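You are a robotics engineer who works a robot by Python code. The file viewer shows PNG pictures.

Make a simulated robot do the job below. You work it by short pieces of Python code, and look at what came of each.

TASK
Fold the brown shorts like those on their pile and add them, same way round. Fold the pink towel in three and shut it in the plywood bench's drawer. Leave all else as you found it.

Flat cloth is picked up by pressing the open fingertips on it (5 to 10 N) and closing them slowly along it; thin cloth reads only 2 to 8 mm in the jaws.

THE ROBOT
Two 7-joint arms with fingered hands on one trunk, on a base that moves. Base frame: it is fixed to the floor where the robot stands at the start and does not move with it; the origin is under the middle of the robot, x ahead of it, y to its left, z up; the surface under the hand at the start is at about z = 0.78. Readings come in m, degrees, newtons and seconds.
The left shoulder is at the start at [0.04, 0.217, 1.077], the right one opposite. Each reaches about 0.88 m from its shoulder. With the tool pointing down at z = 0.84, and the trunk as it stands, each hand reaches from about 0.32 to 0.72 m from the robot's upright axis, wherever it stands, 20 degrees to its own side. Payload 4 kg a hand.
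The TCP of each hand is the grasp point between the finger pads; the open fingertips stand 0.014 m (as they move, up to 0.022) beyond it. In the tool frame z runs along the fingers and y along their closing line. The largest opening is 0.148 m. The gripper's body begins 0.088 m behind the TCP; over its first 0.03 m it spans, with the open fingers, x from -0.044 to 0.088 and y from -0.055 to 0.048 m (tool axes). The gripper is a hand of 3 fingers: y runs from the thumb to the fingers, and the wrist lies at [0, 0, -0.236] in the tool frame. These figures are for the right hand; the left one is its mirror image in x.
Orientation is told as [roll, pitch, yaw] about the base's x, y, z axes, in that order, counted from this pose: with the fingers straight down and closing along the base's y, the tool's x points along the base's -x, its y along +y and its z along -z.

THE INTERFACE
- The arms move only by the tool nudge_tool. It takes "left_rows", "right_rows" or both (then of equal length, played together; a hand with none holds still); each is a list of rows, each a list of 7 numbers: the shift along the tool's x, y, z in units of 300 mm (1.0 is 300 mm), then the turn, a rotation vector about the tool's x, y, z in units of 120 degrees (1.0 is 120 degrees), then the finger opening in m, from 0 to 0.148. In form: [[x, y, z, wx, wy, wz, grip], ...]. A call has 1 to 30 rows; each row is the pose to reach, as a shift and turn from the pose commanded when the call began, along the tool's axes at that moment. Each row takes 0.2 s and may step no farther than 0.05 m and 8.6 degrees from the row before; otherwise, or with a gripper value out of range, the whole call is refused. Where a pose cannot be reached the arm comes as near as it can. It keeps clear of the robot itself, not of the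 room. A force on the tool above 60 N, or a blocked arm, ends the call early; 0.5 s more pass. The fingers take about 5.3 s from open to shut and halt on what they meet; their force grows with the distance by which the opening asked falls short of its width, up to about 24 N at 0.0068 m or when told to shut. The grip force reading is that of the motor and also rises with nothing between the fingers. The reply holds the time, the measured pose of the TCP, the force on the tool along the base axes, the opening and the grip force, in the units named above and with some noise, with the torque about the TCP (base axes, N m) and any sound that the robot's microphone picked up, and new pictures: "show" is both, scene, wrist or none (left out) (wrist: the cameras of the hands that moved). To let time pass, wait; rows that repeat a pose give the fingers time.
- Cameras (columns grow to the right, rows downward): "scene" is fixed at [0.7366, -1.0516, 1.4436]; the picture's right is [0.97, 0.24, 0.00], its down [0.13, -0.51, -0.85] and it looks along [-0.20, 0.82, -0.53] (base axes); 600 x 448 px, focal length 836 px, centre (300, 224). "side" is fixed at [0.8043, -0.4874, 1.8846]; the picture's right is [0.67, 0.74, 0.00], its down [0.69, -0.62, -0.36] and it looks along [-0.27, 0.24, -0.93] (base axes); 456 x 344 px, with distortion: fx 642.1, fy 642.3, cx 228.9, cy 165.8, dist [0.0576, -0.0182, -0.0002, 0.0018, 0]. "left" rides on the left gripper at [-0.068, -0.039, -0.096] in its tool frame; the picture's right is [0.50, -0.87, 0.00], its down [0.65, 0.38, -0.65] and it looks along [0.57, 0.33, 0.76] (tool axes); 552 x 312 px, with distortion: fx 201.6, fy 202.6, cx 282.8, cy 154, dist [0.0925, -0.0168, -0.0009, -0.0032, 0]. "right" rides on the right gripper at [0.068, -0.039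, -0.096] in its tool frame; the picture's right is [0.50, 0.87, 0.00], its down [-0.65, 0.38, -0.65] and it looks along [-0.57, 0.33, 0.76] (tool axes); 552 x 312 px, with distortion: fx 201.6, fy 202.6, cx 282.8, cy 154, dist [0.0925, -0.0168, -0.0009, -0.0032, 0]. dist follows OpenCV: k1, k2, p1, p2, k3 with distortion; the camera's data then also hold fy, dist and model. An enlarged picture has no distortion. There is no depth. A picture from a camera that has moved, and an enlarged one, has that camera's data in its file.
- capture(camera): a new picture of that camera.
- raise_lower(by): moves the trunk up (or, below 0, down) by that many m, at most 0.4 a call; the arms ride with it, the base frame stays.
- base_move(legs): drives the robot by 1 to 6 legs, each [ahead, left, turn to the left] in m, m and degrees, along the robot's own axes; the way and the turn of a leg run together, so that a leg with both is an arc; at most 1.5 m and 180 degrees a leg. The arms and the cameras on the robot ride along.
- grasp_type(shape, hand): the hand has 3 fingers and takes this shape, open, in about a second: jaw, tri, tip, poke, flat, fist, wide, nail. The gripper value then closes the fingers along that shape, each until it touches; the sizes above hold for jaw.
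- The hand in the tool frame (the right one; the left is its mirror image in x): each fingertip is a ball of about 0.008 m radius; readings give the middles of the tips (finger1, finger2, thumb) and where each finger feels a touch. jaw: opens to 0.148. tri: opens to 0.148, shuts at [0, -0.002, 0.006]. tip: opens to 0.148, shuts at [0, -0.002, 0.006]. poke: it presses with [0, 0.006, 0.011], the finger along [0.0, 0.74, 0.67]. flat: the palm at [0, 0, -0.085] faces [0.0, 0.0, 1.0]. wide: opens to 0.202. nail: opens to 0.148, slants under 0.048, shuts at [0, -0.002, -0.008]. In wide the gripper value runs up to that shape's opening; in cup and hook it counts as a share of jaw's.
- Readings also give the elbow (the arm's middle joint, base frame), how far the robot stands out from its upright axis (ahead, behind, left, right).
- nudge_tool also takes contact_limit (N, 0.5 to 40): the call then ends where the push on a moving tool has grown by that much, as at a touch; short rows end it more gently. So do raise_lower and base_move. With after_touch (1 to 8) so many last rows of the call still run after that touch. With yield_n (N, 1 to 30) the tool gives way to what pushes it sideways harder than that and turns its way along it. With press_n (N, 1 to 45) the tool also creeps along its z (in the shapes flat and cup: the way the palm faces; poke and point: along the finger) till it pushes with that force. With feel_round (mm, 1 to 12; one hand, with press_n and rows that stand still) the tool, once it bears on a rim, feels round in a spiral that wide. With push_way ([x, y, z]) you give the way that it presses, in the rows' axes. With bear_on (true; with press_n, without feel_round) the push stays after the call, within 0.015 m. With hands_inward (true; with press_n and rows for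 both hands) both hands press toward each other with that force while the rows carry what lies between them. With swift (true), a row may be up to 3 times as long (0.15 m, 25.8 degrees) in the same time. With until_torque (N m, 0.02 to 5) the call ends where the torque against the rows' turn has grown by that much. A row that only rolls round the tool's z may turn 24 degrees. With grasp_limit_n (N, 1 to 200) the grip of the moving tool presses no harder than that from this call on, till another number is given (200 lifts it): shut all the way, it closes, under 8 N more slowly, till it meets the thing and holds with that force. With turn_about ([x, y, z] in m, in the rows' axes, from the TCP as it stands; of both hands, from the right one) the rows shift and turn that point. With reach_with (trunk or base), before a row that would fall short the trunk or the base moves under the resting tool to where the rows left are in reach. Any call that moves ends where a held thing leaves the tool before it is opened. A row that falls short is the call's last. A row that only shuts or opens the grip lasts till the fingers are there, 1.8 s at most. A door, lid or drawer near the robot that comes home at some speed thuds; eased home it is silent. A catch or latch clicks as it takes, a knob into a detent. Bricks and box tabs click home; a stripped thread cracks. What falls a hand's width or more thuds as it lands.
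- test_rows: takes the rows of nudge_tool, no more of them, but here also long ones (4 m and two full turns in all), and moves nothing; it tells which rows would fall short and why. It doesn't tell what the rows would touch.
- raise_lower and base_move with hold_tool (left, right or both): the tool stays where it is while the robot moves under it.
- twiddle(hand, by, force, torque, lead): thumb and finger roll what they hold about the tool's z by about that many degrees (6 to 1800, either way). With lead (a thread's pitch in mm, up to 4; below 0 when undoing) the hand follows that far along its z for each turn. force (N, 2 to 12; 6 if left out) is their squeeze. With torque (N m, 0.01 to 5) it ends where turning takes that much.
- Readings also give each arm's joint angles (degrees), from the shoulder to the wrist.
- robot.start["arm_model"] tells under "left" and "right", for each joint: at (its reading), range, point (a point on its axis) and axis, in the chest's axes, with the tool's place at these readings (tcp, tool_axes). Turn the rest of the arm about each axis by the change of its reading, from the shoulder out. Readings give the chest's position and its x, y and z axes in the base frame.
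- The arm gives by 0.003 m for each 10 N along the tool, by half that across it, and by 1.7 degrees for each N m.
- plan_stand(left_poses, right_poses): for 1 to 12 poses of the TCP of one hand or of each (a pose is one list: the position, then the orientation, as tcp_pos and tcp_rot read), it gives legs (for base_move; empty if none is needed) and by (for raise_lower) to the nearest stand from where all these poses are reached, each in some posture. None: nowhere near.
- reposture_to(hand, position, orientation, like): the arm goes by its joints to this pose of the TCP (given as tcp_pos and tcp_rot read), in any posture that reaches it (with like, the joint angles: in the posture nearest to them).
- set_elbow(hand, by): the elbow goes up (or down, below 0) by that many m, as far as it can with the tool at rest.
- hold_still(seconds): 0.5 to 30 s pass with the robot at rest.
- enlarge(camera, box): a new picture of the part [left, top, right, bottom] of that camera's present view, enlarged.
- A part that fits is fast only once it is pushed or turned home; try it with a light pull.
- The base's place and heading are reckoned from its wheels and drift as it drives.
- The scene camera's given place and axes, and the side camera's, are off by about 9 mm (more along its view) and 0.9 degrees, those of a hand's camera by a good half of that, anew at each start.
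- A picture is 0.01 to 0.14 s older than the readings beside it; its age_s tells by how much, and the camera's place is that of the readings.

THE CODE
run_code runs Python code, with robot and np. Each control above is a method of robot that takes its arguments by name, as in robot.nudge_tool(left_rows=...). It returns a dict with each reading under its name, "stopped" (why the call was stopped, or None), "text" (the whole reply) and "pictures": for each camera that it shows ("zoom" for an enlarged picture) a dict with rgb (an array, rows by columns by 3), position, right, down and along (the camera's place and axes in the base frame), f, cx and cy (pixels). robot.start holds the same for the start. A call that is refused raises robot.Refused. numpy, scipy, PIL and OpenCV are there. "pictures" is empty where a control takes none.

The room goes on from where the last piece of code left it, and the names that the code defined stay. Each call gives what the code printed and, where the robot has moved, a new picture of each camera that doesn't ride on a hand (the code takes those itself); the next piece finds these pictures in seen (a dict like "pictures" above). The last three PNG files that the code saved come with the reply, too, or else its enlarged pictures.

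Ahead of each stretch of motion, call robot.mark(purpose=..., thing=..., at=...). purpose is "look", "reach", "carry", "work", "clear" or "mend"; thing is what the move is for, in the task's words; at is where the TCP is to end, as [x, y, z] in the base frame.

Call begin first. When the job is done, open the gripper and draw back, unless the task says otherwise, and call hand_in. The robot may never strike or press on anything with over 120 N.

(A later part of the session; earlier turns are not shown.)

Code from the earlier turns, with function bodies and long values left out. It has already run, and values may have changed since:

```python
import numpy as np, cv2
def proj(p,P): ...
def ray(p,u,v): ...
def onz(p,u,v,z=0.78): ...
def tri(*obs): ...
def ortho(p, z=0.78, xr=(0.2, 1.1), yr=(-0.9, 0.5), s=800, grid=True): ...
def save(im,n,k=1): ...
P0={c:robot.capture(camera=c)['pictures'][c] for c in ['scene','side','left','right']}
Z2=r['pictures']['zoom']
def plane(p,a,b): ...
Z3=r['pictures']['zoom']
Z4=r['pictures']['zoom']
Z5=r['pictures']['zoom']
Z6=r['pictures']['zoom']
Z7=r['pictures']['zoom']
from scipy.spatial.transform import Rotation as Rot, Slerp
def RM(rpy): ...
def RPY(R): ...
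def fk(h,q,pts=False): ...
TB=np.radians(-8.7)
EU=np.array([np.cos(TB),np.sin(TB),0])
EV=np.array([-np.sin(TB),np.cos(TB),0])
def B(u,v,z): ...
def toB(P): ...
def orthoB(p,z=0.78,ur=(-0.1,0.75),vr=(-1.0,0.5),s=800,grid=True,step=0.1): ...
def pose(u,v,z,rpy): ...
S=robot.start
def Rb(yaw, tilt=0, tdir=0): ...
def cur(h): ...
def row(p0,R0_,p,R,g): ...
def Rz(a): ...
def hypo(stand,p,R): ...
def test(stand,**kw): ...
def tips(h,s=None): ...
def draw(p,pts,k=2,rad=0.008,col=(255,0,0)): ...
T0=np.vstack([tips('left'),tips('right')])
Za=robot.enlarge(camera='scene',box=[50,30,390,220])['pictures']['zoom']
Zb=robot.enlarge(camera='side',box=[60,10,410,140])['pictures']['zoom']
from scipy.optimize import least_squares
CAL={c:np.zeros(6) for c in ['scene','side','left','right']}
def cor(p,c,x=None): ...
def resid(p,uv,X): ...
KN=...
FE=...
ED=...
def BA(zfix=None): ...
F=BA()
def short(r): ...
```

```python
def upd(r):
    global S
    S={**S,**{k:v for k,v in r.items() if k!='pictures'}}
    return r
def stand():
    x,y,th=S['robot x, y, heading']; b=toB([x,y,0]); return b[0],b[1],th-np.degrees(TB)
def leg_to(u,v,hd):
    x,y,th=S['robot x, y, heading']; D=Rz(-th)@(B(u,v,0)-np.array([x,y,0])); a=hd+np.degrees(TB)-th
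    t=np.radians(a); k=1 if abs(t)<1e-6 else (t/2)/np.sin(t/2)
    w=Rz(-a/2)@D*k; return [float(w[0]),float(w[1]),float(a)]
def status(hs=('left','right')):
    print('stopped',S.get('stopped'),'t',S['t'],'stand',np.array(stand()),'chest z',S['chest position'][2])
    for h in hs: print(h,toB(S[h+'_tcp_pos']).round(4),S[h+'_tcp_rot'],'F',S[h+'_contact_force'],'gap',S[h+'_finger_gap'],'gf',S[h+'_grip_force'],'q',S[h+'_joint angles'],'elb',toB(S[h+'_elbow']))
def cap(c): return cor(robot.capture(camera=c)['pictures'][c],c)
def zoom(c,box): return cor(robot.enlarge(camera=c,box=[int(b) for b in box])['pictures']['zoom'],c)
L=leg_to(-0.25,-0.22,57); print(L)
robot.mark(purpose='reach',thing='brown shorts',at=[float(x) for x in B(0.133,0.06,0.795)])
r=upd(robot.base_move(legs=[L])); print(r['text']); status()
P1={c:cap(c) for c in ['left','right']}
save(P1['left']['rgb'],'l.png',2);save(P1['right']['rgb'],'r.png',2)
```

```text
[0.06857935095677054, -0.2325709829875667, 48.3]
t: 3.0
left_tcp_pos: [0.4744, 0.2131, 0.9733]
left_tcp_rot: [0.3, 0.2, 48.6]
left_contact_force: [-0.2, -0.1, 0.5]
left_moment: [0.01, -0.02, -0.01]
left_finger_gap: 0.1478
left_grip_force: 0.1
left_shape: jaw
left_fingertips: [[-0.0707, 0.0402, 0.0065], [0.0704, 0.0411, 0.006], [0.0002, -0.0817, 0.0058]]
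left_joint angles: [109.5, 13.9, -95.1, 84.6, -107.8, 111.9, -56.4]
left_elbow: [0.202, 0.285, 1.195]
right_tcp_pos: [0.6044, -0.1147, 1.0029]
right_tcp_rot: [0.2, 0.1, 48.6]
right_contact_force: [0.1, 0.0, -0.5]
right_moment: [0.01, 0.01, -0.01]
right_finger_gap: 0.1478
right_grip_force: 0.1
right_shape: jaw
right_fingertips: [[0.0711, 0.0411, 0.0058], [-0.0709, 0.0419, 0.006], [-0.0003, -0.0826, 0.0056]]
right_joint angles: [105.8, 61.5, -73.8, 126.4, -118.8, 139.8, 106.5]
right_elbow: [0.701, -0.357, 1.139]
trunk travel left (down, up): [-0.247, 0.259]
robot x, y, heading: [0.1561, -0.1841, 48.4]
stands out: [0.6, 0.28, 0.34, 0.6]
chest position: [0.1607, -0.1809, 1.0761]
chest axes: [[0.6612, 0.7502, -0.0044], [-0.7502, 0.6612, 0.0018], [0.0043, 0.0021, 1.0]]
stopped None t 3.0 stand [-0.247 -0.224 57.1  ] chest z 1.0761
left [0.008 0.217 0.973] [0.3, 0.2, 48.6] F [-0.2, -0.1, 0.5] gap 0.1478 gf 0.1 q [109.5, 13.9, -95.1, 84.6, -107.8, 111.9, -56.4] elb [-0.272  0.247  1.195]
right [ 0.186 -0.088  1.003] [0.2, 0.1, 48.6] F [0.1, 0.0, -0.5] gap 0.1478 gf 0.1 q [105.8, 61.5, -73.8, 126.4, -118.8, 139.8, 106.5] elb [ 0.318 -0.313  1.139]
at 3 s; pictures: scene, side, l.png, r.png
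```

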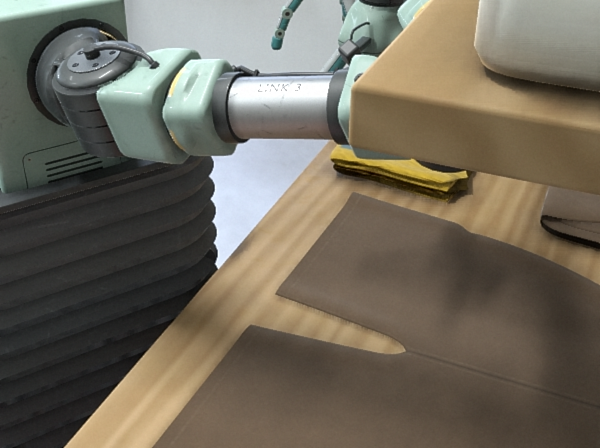

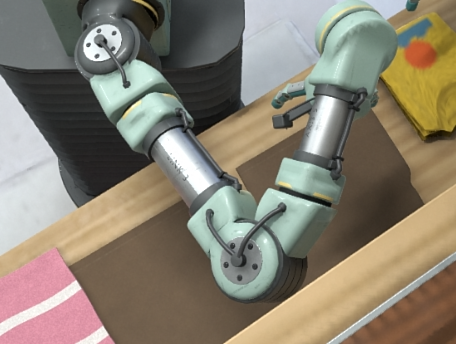

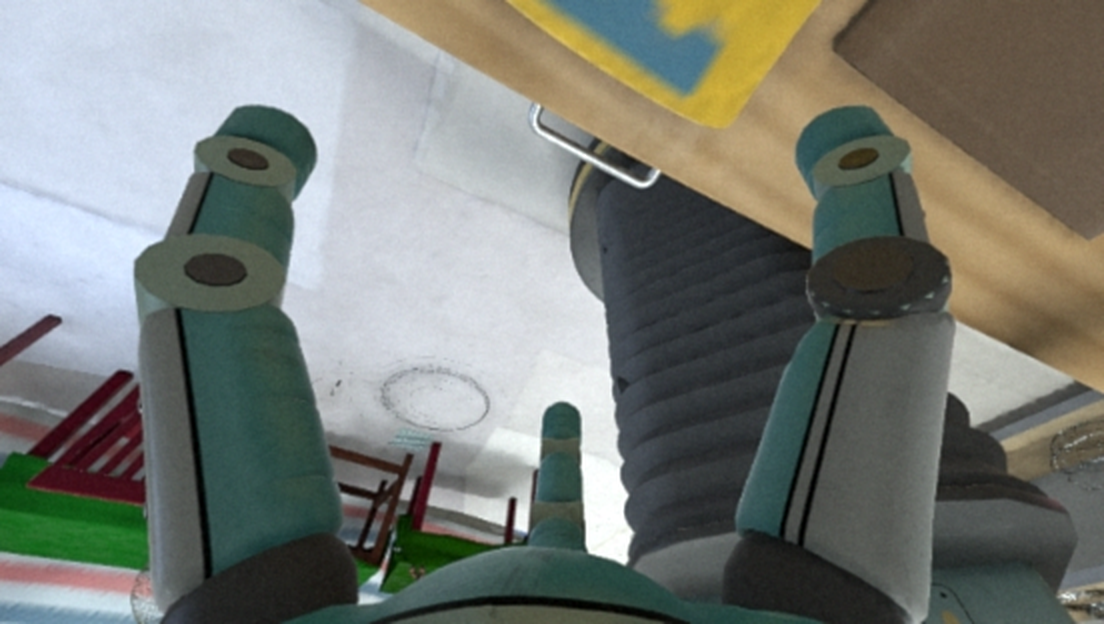

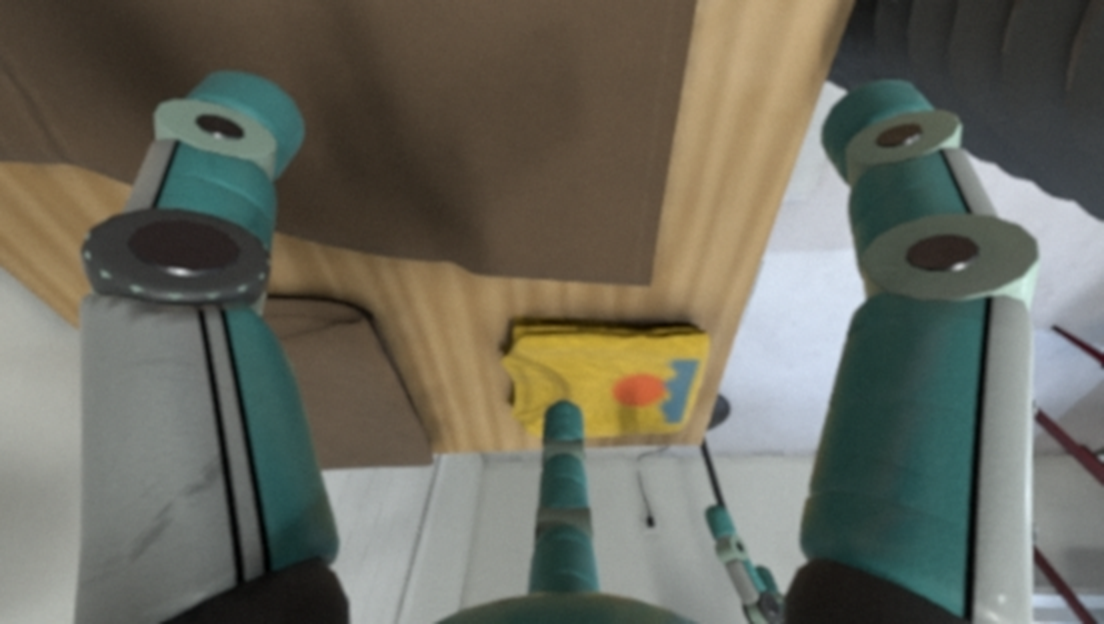

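```python
from scipy.interpolate import PchipInterpolator
CMD={h:None for h in ['left','right']}
GRIP={'left':0.148,'right':0.148}
def start_pose(h): return CMD[h] if CMD[h] is not None else cur(h)
def plan(W,step=0.03,ang=6.5,nmin=1,gstep=0.0056,ease=True):
    # W: hand -> list of (p,R,g); same number of waypoints for both hands
    full={h:[(*start_pose(h),GRIP[h])]+[(np.asarray(p,float),R,g) for p,R,g in L] for h,L in W.items()}
    n=len(next(iter(full.values()))); T=[0]
    for i in range(1,n):
        T.append(T[-1]+max(max(np.linalg.norm(L[i][0]-L[i-1][0])/step,np.degrees(Rot.from_matrix(L[i-1][1].T@L[i][1]).magnitude())/ang,abs(L[i][2]-L[i-1][2])/gstep,1e-3) for L in full.values()))
    T=np.array(T); N=max(nmin,int(np.ceil(T[-1]*(1.12 if ease else 1))))
    s=np.arange(1,N+1)/N
    if ease: s=s-0.3*np.sin(2*np.pi*s)/(2*np.pi)
    ts=np.clip(s*T[-1],0,T[-1]); out={}
    for h,L in full.items():
        P=PchipInterpolator(T,np.array([l[0] for l in L]))(ts) if n>2 else np.array([L[0][0]+(L[1][0]-L[0][0])*t/T[-1] for t in ts])
        Rs=Slerp(T,Rot.from_matrix([l[1] for l in L]))(ts).as_matrix(); G=np.interp(ts,T,[l[2] for l in L])
        out[h]=list(zip(P,Rs,G))
    return out
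def torows(h,L):
    p0,R_=start_pose(h); return [[float(x) for x in row(p0,R_,p,R,np.clip(g,0,0.148))] for p,R,g in L]
def check(pl):
    a={}
    for h,L in pl.items():
        idx=sorted(set(np.linspace(0,len(L)-1,min(len(L),30)).round().astype(int))); a[h+'_rows']=torows(h,[L[i] for i in idx])
    return robot.test_rows(**a)
def run(pl,force=False,**kw):
    if not force:
        t=check(pl)
        if 'every row is in reach' not in t['text']: print('NOT RUN',t['text']); return None
    N=len(next(iter(pl.values()))); k=int(np.ceil(N/30)); cuts=np.linspace(0,N,k+1).round().astype(int)
    for a,b in zip(cuts[:-1],cuts[1:]):
        r=upd(robot.nudge_tool(**{h+'_rows':torows(h,L[a:b]) for h,L in pl.items()},**kw))
        free=not r['stopped'] and 'press_n' not in kw and 'yield_n' not in kw
        for h,L in pl.items():
            GRIP[h]=float(L[b-1][2]); CMD[h]=(L[b-1][0],L[b-1][1]) if free and np.linalg.norm(L[b-1][0]-cur(h)[0])<0.004 else None
        if r['stopped']: print('STOPPED',r['stopped']); break
    return r
def move(force=False,kw={},**W):
    opts={k:W.pop(k) for k in ['step','ang','nmin','gstep','ease'] if k in W}
    return run(plan(W,**opts),force,**kw)
robot.mark(purpose='reach',thing='brown shorts',at=[float(x) for x in B(0.55,-0.088,0.795)])
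r=move(left=[(B(0.085,0.115,0.93),Rb(88),0.125)],right=[(B(0.43,-0.07,0.95),Rb(35,20,70),0.125)])
status(); print(S['left_fingertips'])
P2={c:cap(c) for c in ['left','right']}
save(P2['left']['rgb'],'l.png',2);save(P2['right']['rgb'],'r.png',2)
Z8=zoom('right',[170,90,400,220]); save(Z8['rgb'],'z1.png',2)
```

```text
stopped None t 6.6 stand [-0.247 -0.224 57.1  ] chest z 1.0761
left [0.084 0.115 0.931] [0.2, -0.1, 79.1] F [-0.1, 0.1, 0.4] gap 0.1243 gf 0.0 q [103.2, -1.3, -91.0, 81.7, -112.7, 110.4, -12.4] elb [-0.184  0.206  1.16 ]
right [ 0.428 -0.07   0.951] [11.6, -16.0, 24.6] F [0.4, 0.3, 0.4] gap 0.1241 gf 0.0 q [90.7, 76.3, -72.0, 96.6, -125.1, 107.9, 98.1] elb [ 0.312 -0.398  1.088]
[[-0.0606, 0.0341, 0.006], [0.0611, 0.0343, 0.0062], [0.0002, -0.0701, 0.0064]]
at 7 s; pictures: scene, side, l.png, r.png, z1.png
```

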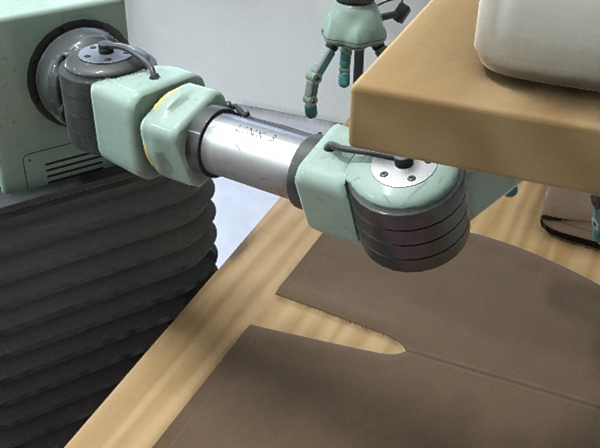

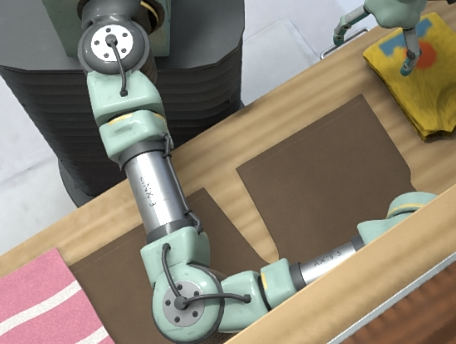

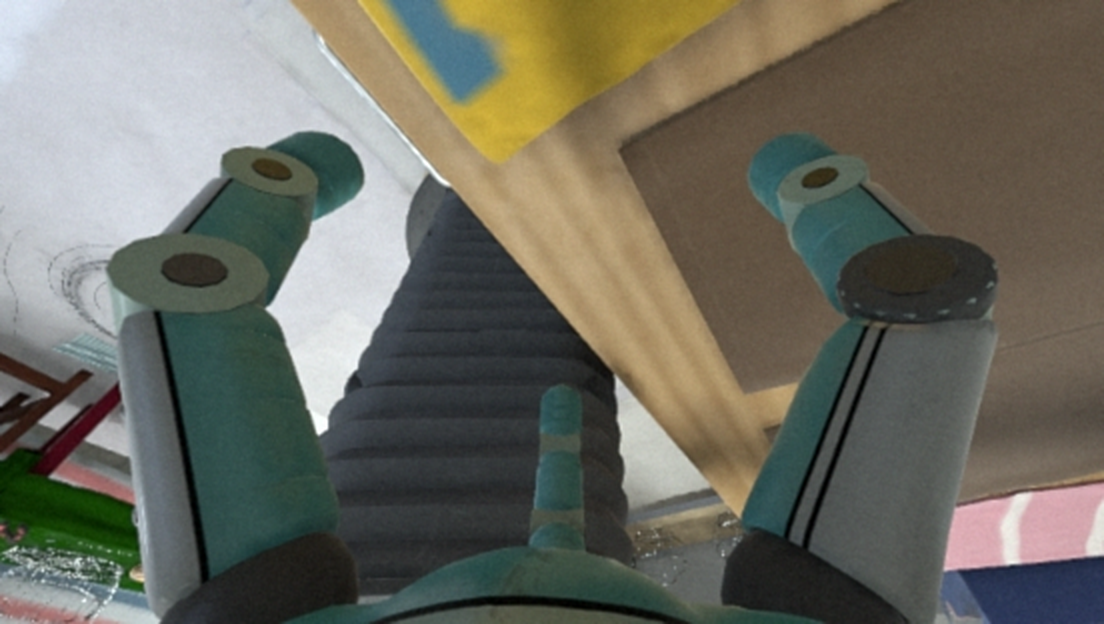

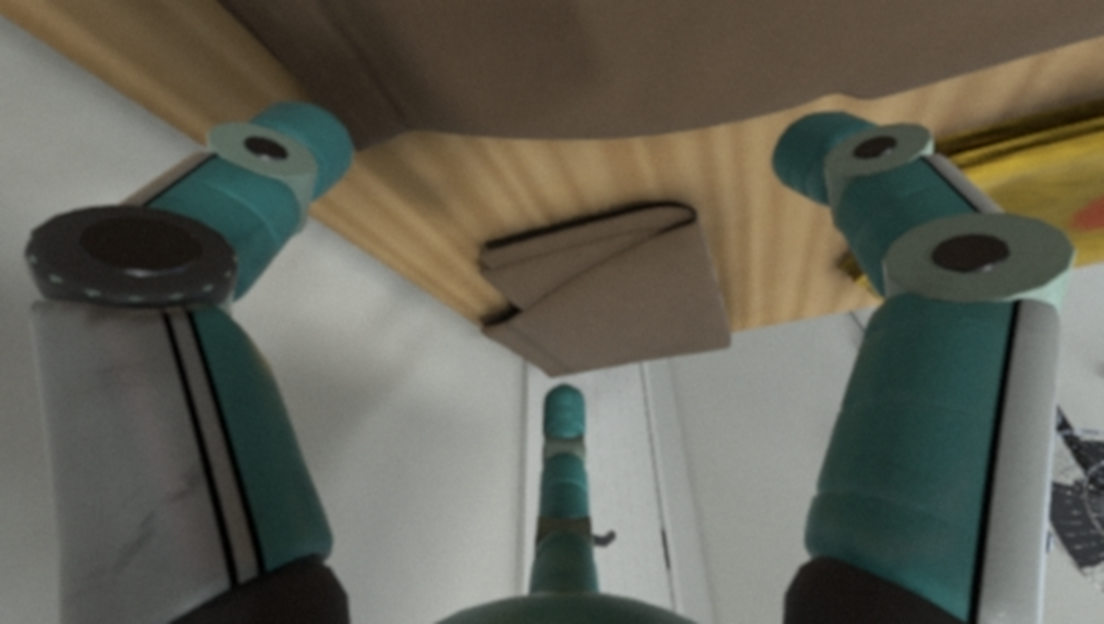

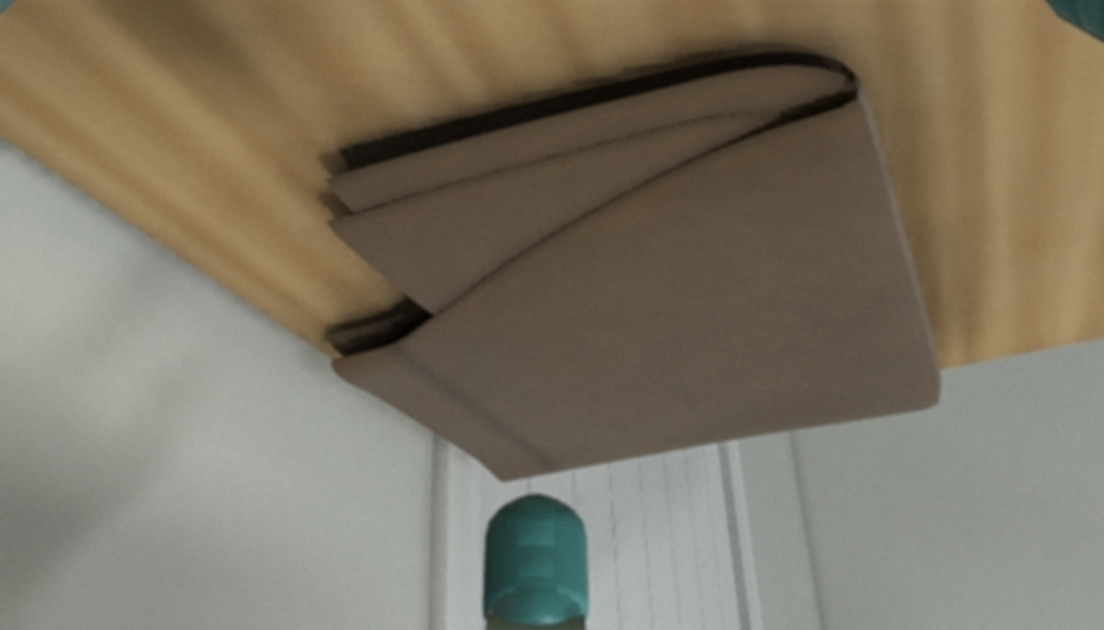

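```python
Z5c=cor(Z5,'right');Z2c=cor(Z2,'right');Z7c=cor(Z7,'scene')
for n,ob in dict(nearL=[(Z5c,1042/2,368/2),(Z8,939/2,400/2)],farL=[(Z5c,570/2,541/2),(Z8,503/2,481/2)],legtop=[(Z5c,120/2,324/2),(Z8,330/2,221/2)],leglow=[(Z5c,97/2,291/2),(Z8,329/2,180/2)],nearR=[(Z7c,510/2,422/2),(Z8,860/2,95/2)],
   wbL=[(Z2c,333/2,365/2),(P2['right'],410/2,130/2)],kink=[(Z2c,660/2,268/2),(P2['right'],850/2,97/2)],
   hLo=[(P2['left'],619/2,149/2),(P1['right'],652/2,285/2),(P1['left'],833/2,45/2)]).items():
    X,e=tri(*ob); print(n,toB(X),np.round(e,4))
save(orthoB(Z8,z=0.812,ur=(0.3,0.75),vr=(0,0.5),s=1600,step=0.05),'o1.png')
save(orthoB(P2['right'],z=0.78,ur=(0.2,0.75),vr=(-0.3,0.4),s=1400,step=0.05),'o2.png')
save(orthoB(P2['left'],z=0.78,ur=(-0.1,0.7),vr=(-1.4,0.3),s=700),'o3.png')
```

```text
nearL [0.386 0.369 0.806] [0. 0.]
farL [0.648 0.374 0.803] [0.002 0.002]
legtop [0.585 0.092 0.798] [0.002 0.002]
leglow [0.573 0.074 0.794] [0.002 0.002]
nearR [0.388 0.117 0.794] [0. 0.]
wbL [ 0.546 -0.043  0.784] [0.003 0.003]
kink [0.288 0.061 0.78 ] [0.002 0.002]
hLo [0.106 0.089 0.782] [0.001 0.002 0.001]
at 7 s; pictures: o1.png, o2.png, o3.png
```

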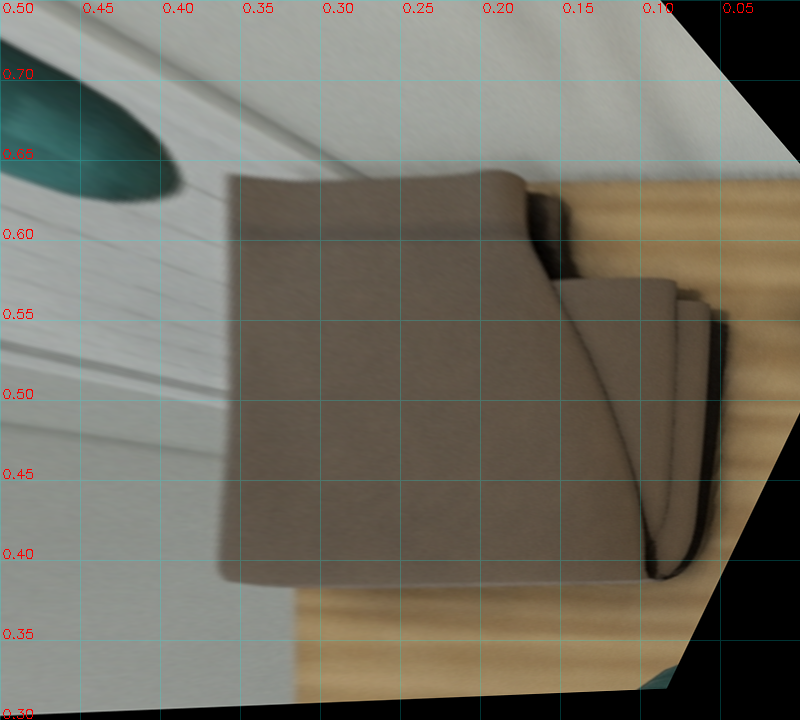

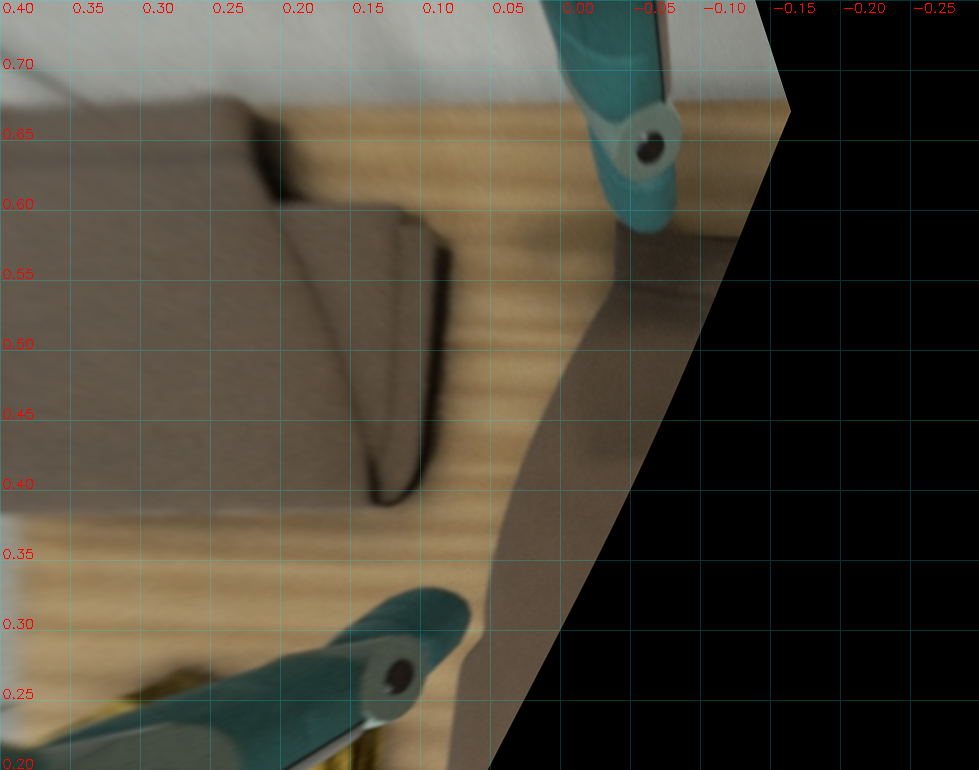

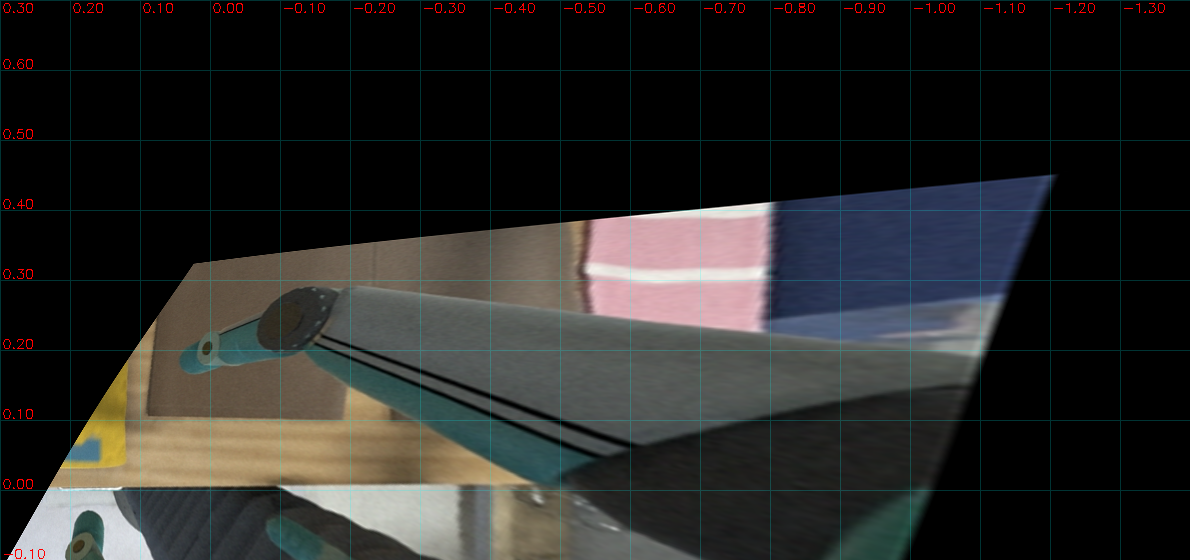

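```python
Z9=zoom('left',[430,200,552,312]); save(Z9['rgb'],'z1.png',1.5)
r=move(left=[(B(0.131,0.061,0.835),Rb(101),0.046)],right=[(B(0.553,-0.073,0.835),Rb(15),0.046)])
status(); print(S['left_fingertips'],S['right_fingertips'])
P3={c:cap(c) for c in ['left','right']}
def foot(h,z=0.78):
    t=tips(h); t[:,2]=z; return t
save(draw(P3['left'],foot('left'),2),'l.png');save(draw(P3['right'],foot('right'),2),'r.png')
```

```text
stopped None t 11.2 stand [-0.247 -0.224 57.1  ] chest z 1.0776
left [0.129 0.06  0.836] [0.2, -0.2, 92.2] F [0.1, 1.1, 0.8] gap 0.045 gf 0.1 q [91.6, -11.6, -92.8, 75.4, -121.5, 105.9, 6.9] elb [-0.131  0.168  1.087]
right [ 0.551 -0.073  0.837] [-0.1, 0.1, 6.3] F [-0.5, 0.2, 0.5] gap 0.0446 gf 0.1 q [87.9, 50.7, -83.5, 34.3, -131.2, 111.5, 79.5] elb [ 0.316 -0.235  1.073]
[[-0.0256, 0.0154, 0.0066], [0.0256, 0.0155, 0.006], [0.0003, -0.0312, 0.0067]] [[0.0262, 0.0156, 0.0055], [-0.0265, 0.0154, 0.0054], [0.0001, -0.0318, 0.006]]
at 11 s; pictures: scene, side, z1.png, l.png, r.png
```

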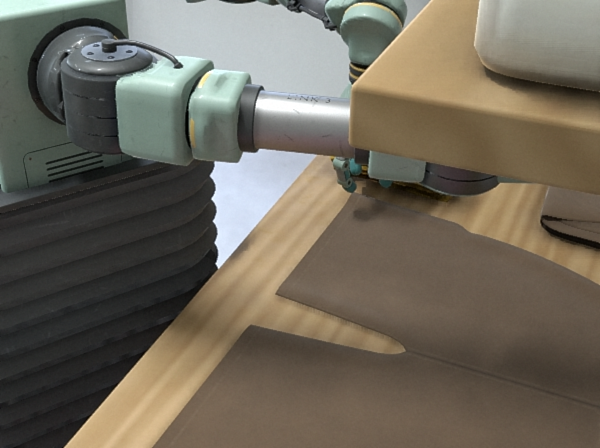

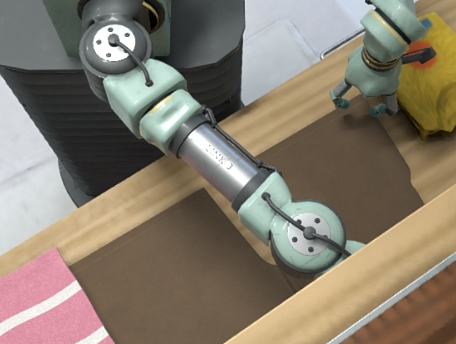

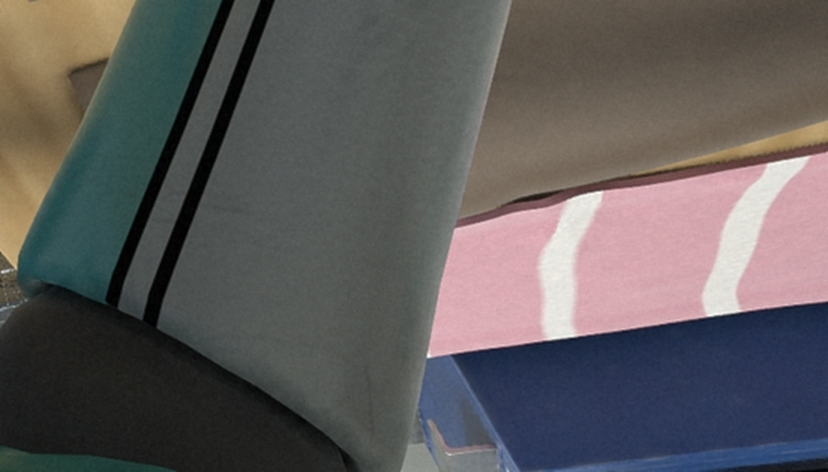

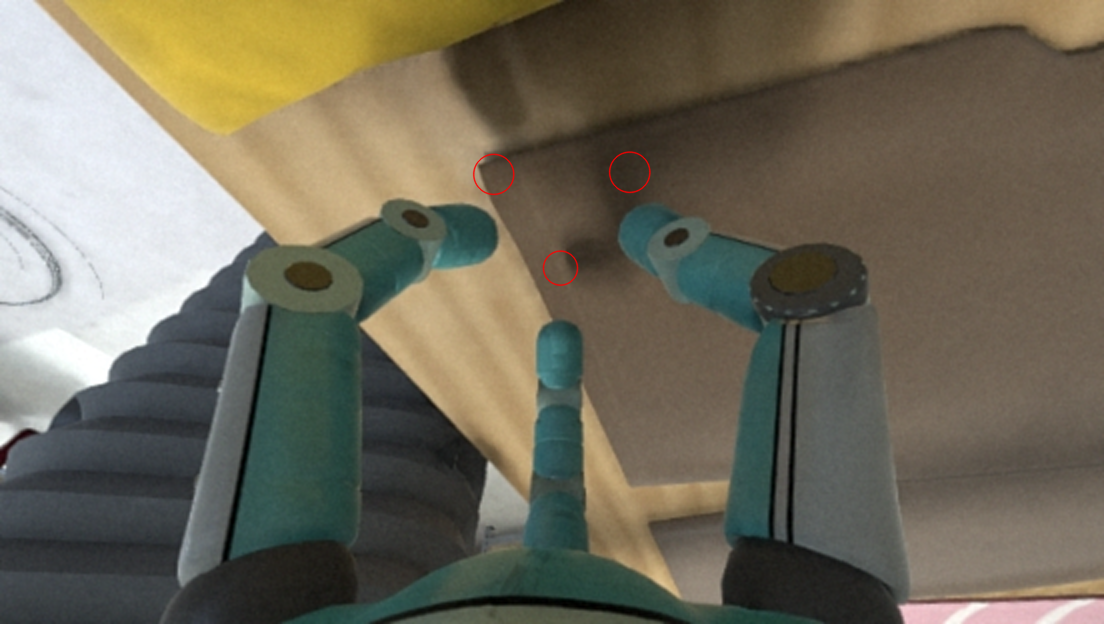

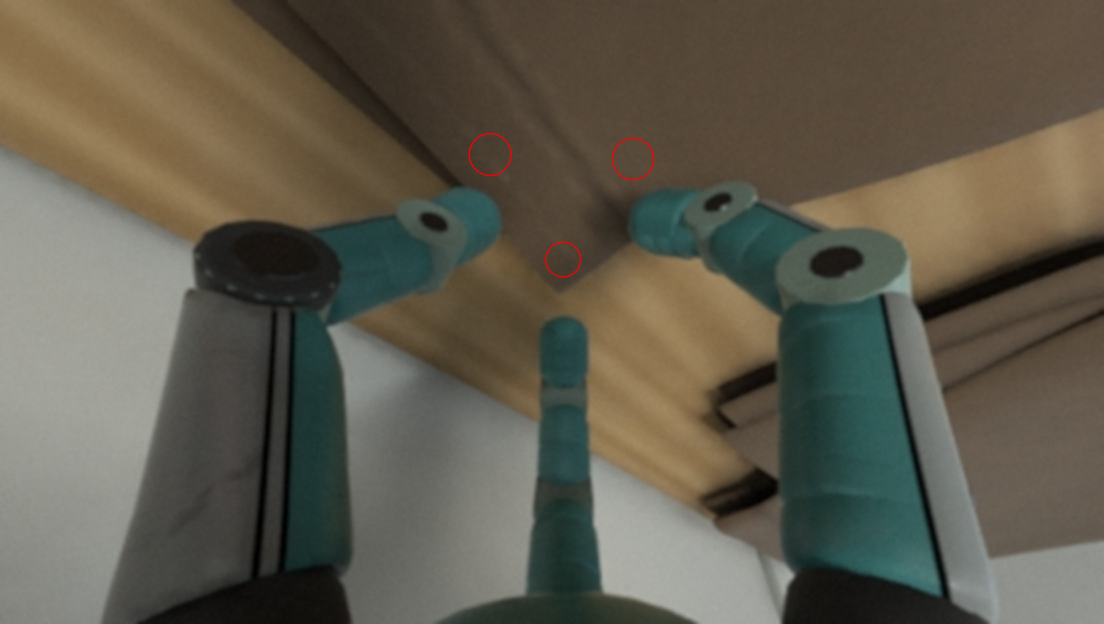

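```python
print(toB(onz(P3['left'],479/2,163/2,0.78)),toB(onz(P3['right'],560/2,293/2,0.783)),toB(tri((P3['right'],560/2,293/2),(Z2c,303/2,390/2))[0]))
r=move(left=[(B(0.133,0.059,0.801),Rb(101),0.046)],right=[(B(0.556,-0.070,0.801),Rb(15),0.046)],step=0.012)
status()
r=upd(robot.nudge_tool(left_rows=[[0,0,0,0,0,0,0.046]]*5,right_rows=[[0,0,0,0,0,0,0.046]]*5,press_n=7)); CMD={'left':None,'right':None}
print(r['text'])
```

```text
[0.106 0.088 0.78 ] [ 0.586 -0.04   0.783] [ 0.58  -0.049  0.793]
stopped None t 12.4 stand [-0.247 -0.224 57.1  ] chest z 1.0776
left [0.132 0.059 0.802] [0.3, -0.2, 92.2] F [0.6, 0.0, 0.8] gap 0.045 gf 0.1 q [88.2, -12.3, -94.8, 74.1, -123.0, 103.1, 7.9] elb [-0.128  0.164  1.065]
right [ 0.555 -0.071  0.803] [0.0, 0.1, 6.4] F [-0.1, -0.2, 0.4] gap 0.0446 gf 0.2 q [84.0, 48.1, -81.8, 28.8, -129.3, 106.9, 78.7] elb [ 0.312 -0.219  1.055]
t: 13.8
left_tcp_pos: [0.5727, 0.0379, 0.796]
left_tcp_rot: [0.1, -0.2, 92.2]
left_contact_force: [0.4, 0.6, 8.0]
left_mean force: [0.45, 0.43, 2.92]
left_moment: [-0.04, 0.04, 0.02]
left_finger_gap: 0.0462
left_grip_force: 0.0
left_shape: jaw
left_fingertips: [[-0.0256, 0.0154, 0.0066], [0.0256, 0.0155, 0.006], [0.0003, -0.0312, 0.0067]]
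left_joint angles: [87.4, -12.3, -95.2, 73.9, -123.3, 102.4, 8.1]
left_elbow: [0.332, 0.182, 1.06]
right_tcp_pos: [0.9714, -0.153, 0.7968]
right_tcp_rot: [0.1, -0.2, 6.4]
right_contact_force: [1.0, -0.7, 6.5]
right_mean force: [0.14, -0.55, 2.68]
right_moment: [0.04, -0.08, 0.01]
right_finger_gap: 0.0462
right_grip_force: 0.0
right_shape: jaw
right_fingertips: [[0.0262, 0.0156, 0.0055], [-0.0265, 0.0154, 0.0054], [0.0001, -0.0318, 0.006]]
right_joint angles: [83.1, 47.7, -81.2, 28.0, -128.8, 105.6, 79.0]
right_elbow: [0.709, -0.262, 1.051]
left joints allow a turn about the tool's z of: [180.0, -180.0]
right joints allow a turn about the tool's z of: [100.0, -250.0]
trunk travel left (down, up): [-0.247, 0.259]
robot x, y, heading: [0.1562, -0.1842, 48.4]
stands out: [0.63, 0.28, 0.28, 0.65]
chest position: [0.1605, -0.1817, 1.0777]
chest axes: [[0.6612, 0.7502, -0.0036], [-0.7502, 0.6612, 0.002], [0.0039, 0.0014, 1.0]]
at 14 s; pictures: scene, side
```

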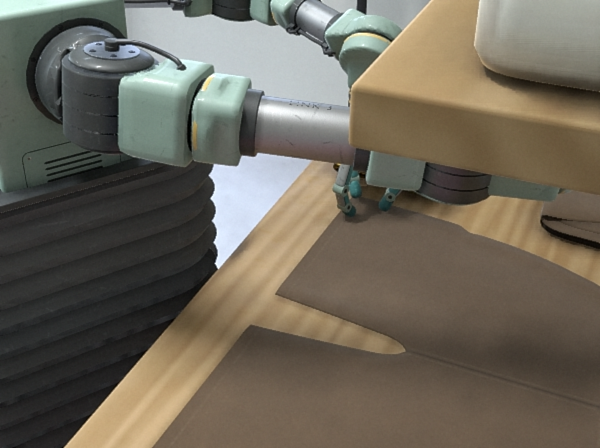

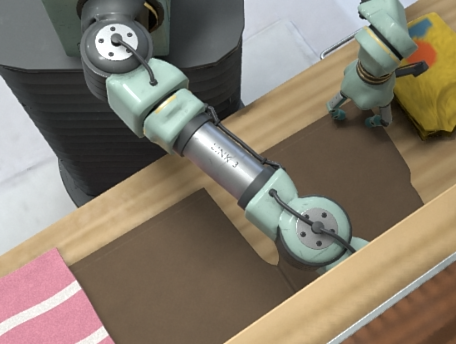

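```python
def pinch(shifts,g0,press=7,dg=0.0042,hold=3):
    n=int(round(g0/dg)); a={}
    for h,sh in shifts.items():
        p,R=cur(h); d=R.T@(sh[0]*EU+sh[1]*EV)/0.3
        rows=[[float(d[0]*k/n),float(d[1]*k/n),float(d[2]*k/n),0,0,0,float(g0*(1-k/n))] for k in range(1,n+1)]
        a[h+'_rows']=rows+[rows[-1]]*hold
    r=upd(robot.nudge_tool(**a,press_n=press))
    for h in shifts: CMD[h]=None; GRIP[h]=0.0
    return r
robot.mark(purpose='work',thing='brown shorts',at=[float(x) for x in B(0.14,0.051,0.796)])
r=pinch({'left':(0.007,-0.008),'right':(-0.007,-0.007)},0.046)
print(r['text']); status()
P4={c:cap(c) for c in ['left','right']}
save(P4['left']['rgb'],'l.png',2);save(P4['right']['rgb'],'r.png',2)
save(zoom('side',[290,60,420,160])['rgb'],'z1.png',2)
```

```text
t: 18.8
left_tcp_pos: [0.5785, 0.0304, 0.7918]
left_tcp_rot: [-0.1, -0.2, 92.3]
left_contact_force: [-1.0, 2.1, 7.2]
left_mean force: [-0.91, 2.09, 7.29]
left_moment: [-0.03, -0.02, 0.01]
left_finger_gap: 0.0127
left_grip_force: 23.3
left_shape: jaw
left_fingertips: [[-0.0049, 0.0035, 0.0009], [0.0052, 0.0031, 0.0022], [-0.0005, -0.0064, 0.0022]]
left_joint angles: [87.0, -13.9, -95.5, 72.2, -123.5, 101.9, 8.4]
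left_elbow: [0.337, 0.173, 1.057]
right_tcp_pos: [0.963, -0.1585, 0.794]
right_tcp_rot: [0.0, -0.1, 6.4]
right_contact_force: [1.7, 0.4, 6.0]
right_mean force: [1.65, 0.46, 6.66]
right_moment: [0.04, -0.05, 0.01]
right_finger_gap: 0.0154
right_grip_force: 24.4
right_shape: jaw
right_fingertips: [[0.0063, 0.0031, 0.0018], [-0.0072, 0.004, 0.0024], [0.0005, -0.0097, 0.0034]]
right_joint angles: [81.8, 51.7, -80.8, 36.7, -128.8, 105.7, 83.5]
right_elbow: [0.71, -0.288, 1.048]
left joints allow a turn about the tool's z of: [180.0, -180.0]
right joints allow a turn about the tool's z of: [90.0, -260.0]
trunk travel left (down, up): [-0.247, 0.259]
robot x, y, heading: [0.1562, -0.1842, 48.4]
stands out: [0.61, 0.28, 0.28, 0.65]
chest position: [0.1604, -0.1814, 1.0776]
chest axes: [[0.6611, 0.7502, -0.0037], [-0.7502, 0.6612, 0.0017], [0.0038, 0.0017, 1.0]]
stopped None t 18.8 stand [-0.247 -0.224 57.1  ] chest z 1.0776
left [0.138 0.052 0.792] [-0.1, -0.2, 92.3] F [-1.0, 2.1, 7.2] gap 0.0127 gf 23.3 q [87.0, -13.9, -95.5, 72.2, -123.5, 101.9, 8.4] elb [-0.122  0.156  1.057]
right [ 0.547 -0.077  0.794] [0.0, -0.1, 6.4] F [1.7, 0.4, 6.0] gap 0.0154 gf 24.4 q [81.8, 51.7, -80.8, 36.7, -128.8, 105.7, 83.5] elb [ 0.316 -0.243  1.048]
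at 19 s; pictures: scene, side, l.png, r.png, z1.png
```

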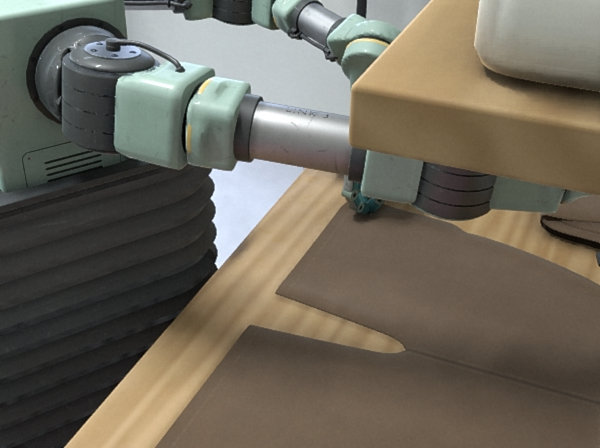

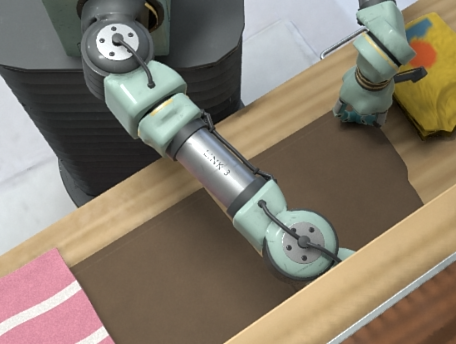

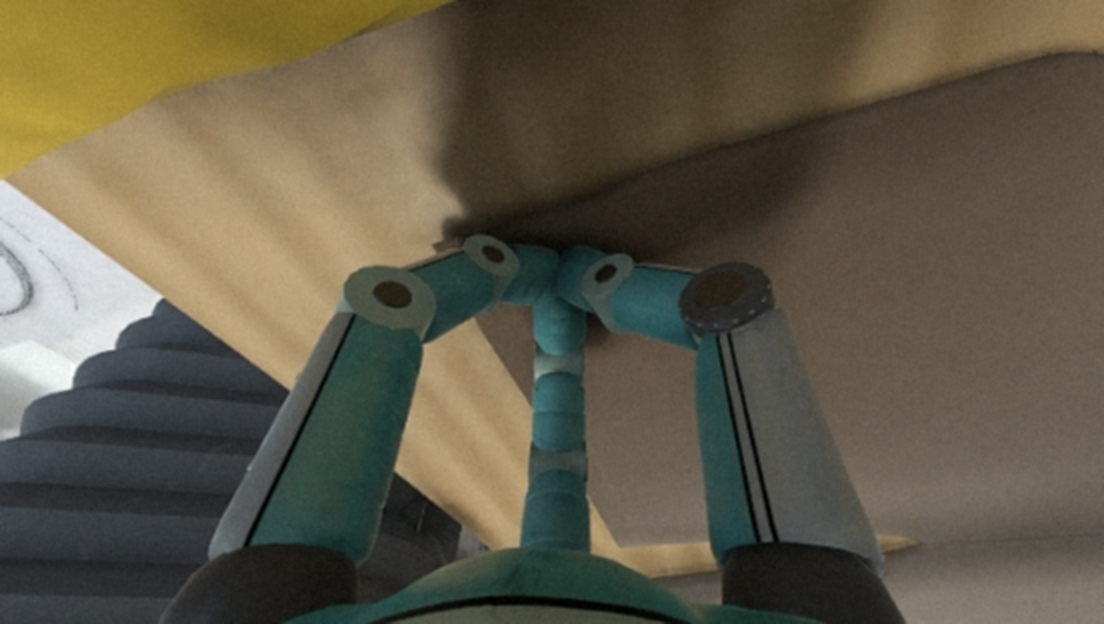

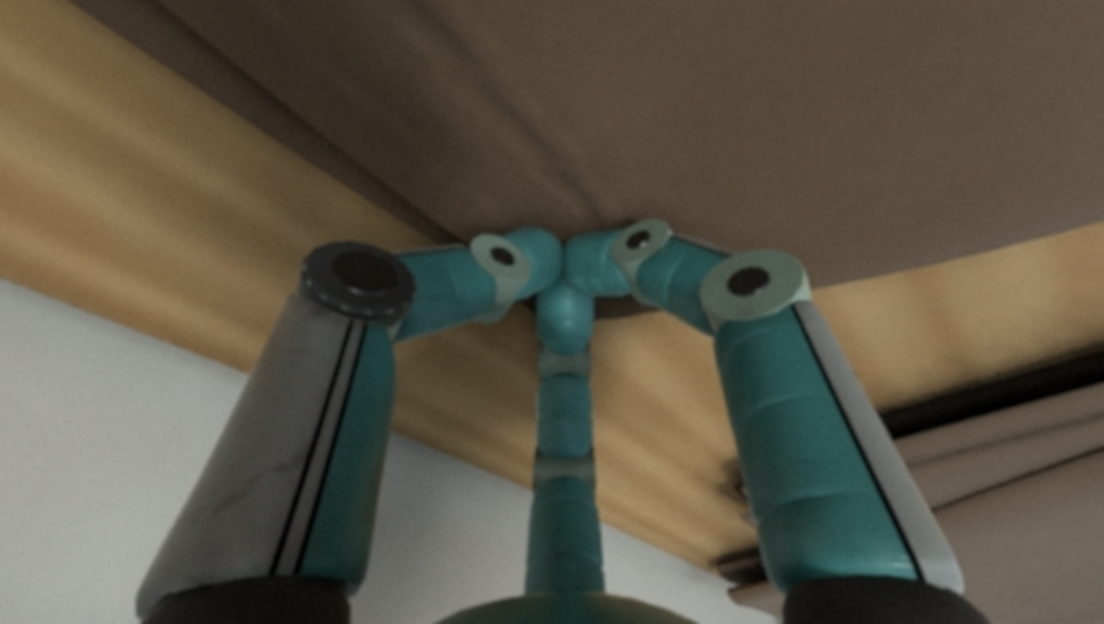

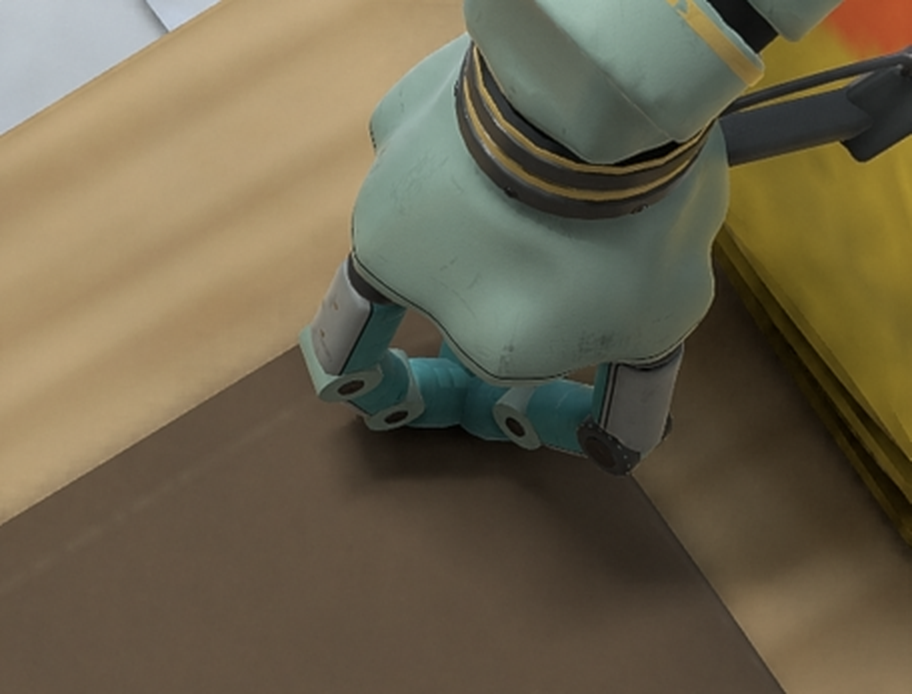

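```python
robot.mark(purpose='work',thing='brown shorts',at=[float(x) for x in B(0.135,-0.05,0.96)])
r=move(left=[(B(0.139,0.030,0.845),Rb(101,6,30),0.0)],right=[(B(0.545,-0.099,0.835),Rb(15,10,45),0.0)],step=0.012)
status(); print(S['left_fingertips'],S['right_fingertips'])
P4={c:cap(c) for c in ['left','right']}
save(P4['left']['rgb'],'l.png',2);save(P4['right']['rgb'],'r.png',2)
save(zoom('side',[270,50,420,170])['rgb'],'z1.png',2)
```

```text
STOPPED stopped in row 4 (left hand): the held thing left the tool; the commanded pose is now the measured one
stopped stopped in row 4 (left hand): the held thing left the tool; the commanded pose is now the measured one t 20.2 stand [-0.247 -0.224 57.1  ] chest z 1.0776
left [0.139 0.038 0.821] [-3.5, -1.0, 92.3] F [0.2, 0.5, -0.1] gap 0.0 gf 3.1 q [89.9, -13.0, -93.5, 78.9, -124.7, 102.2, 14.0] elb [-0.125  0.161  1.076]
right [ 0.545 -0.091  0.815] [2.9, -5.3, 6.4] F [-1.2, 0.3, -0.5] gap 0.015 gf 23.7 q [80.6, 61.7, -77.3, 55.4, -128.8, 102.3, 93.5] elb [ 0.322 -0.307  1.052]
[[-0.0069, 0.0042, 0.0071], [0.0067, 0.0041, 0.0071], [-0.0002, -0.0076, 0.0065]] [[0.0063, 0.0031, 0.0018], [-0.0072, 0.004, 0.0024], [0.0005, -0.0097, 0.0034]]
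at 20 s; pictures: scene, side, l.png, r.png, z1.png
```

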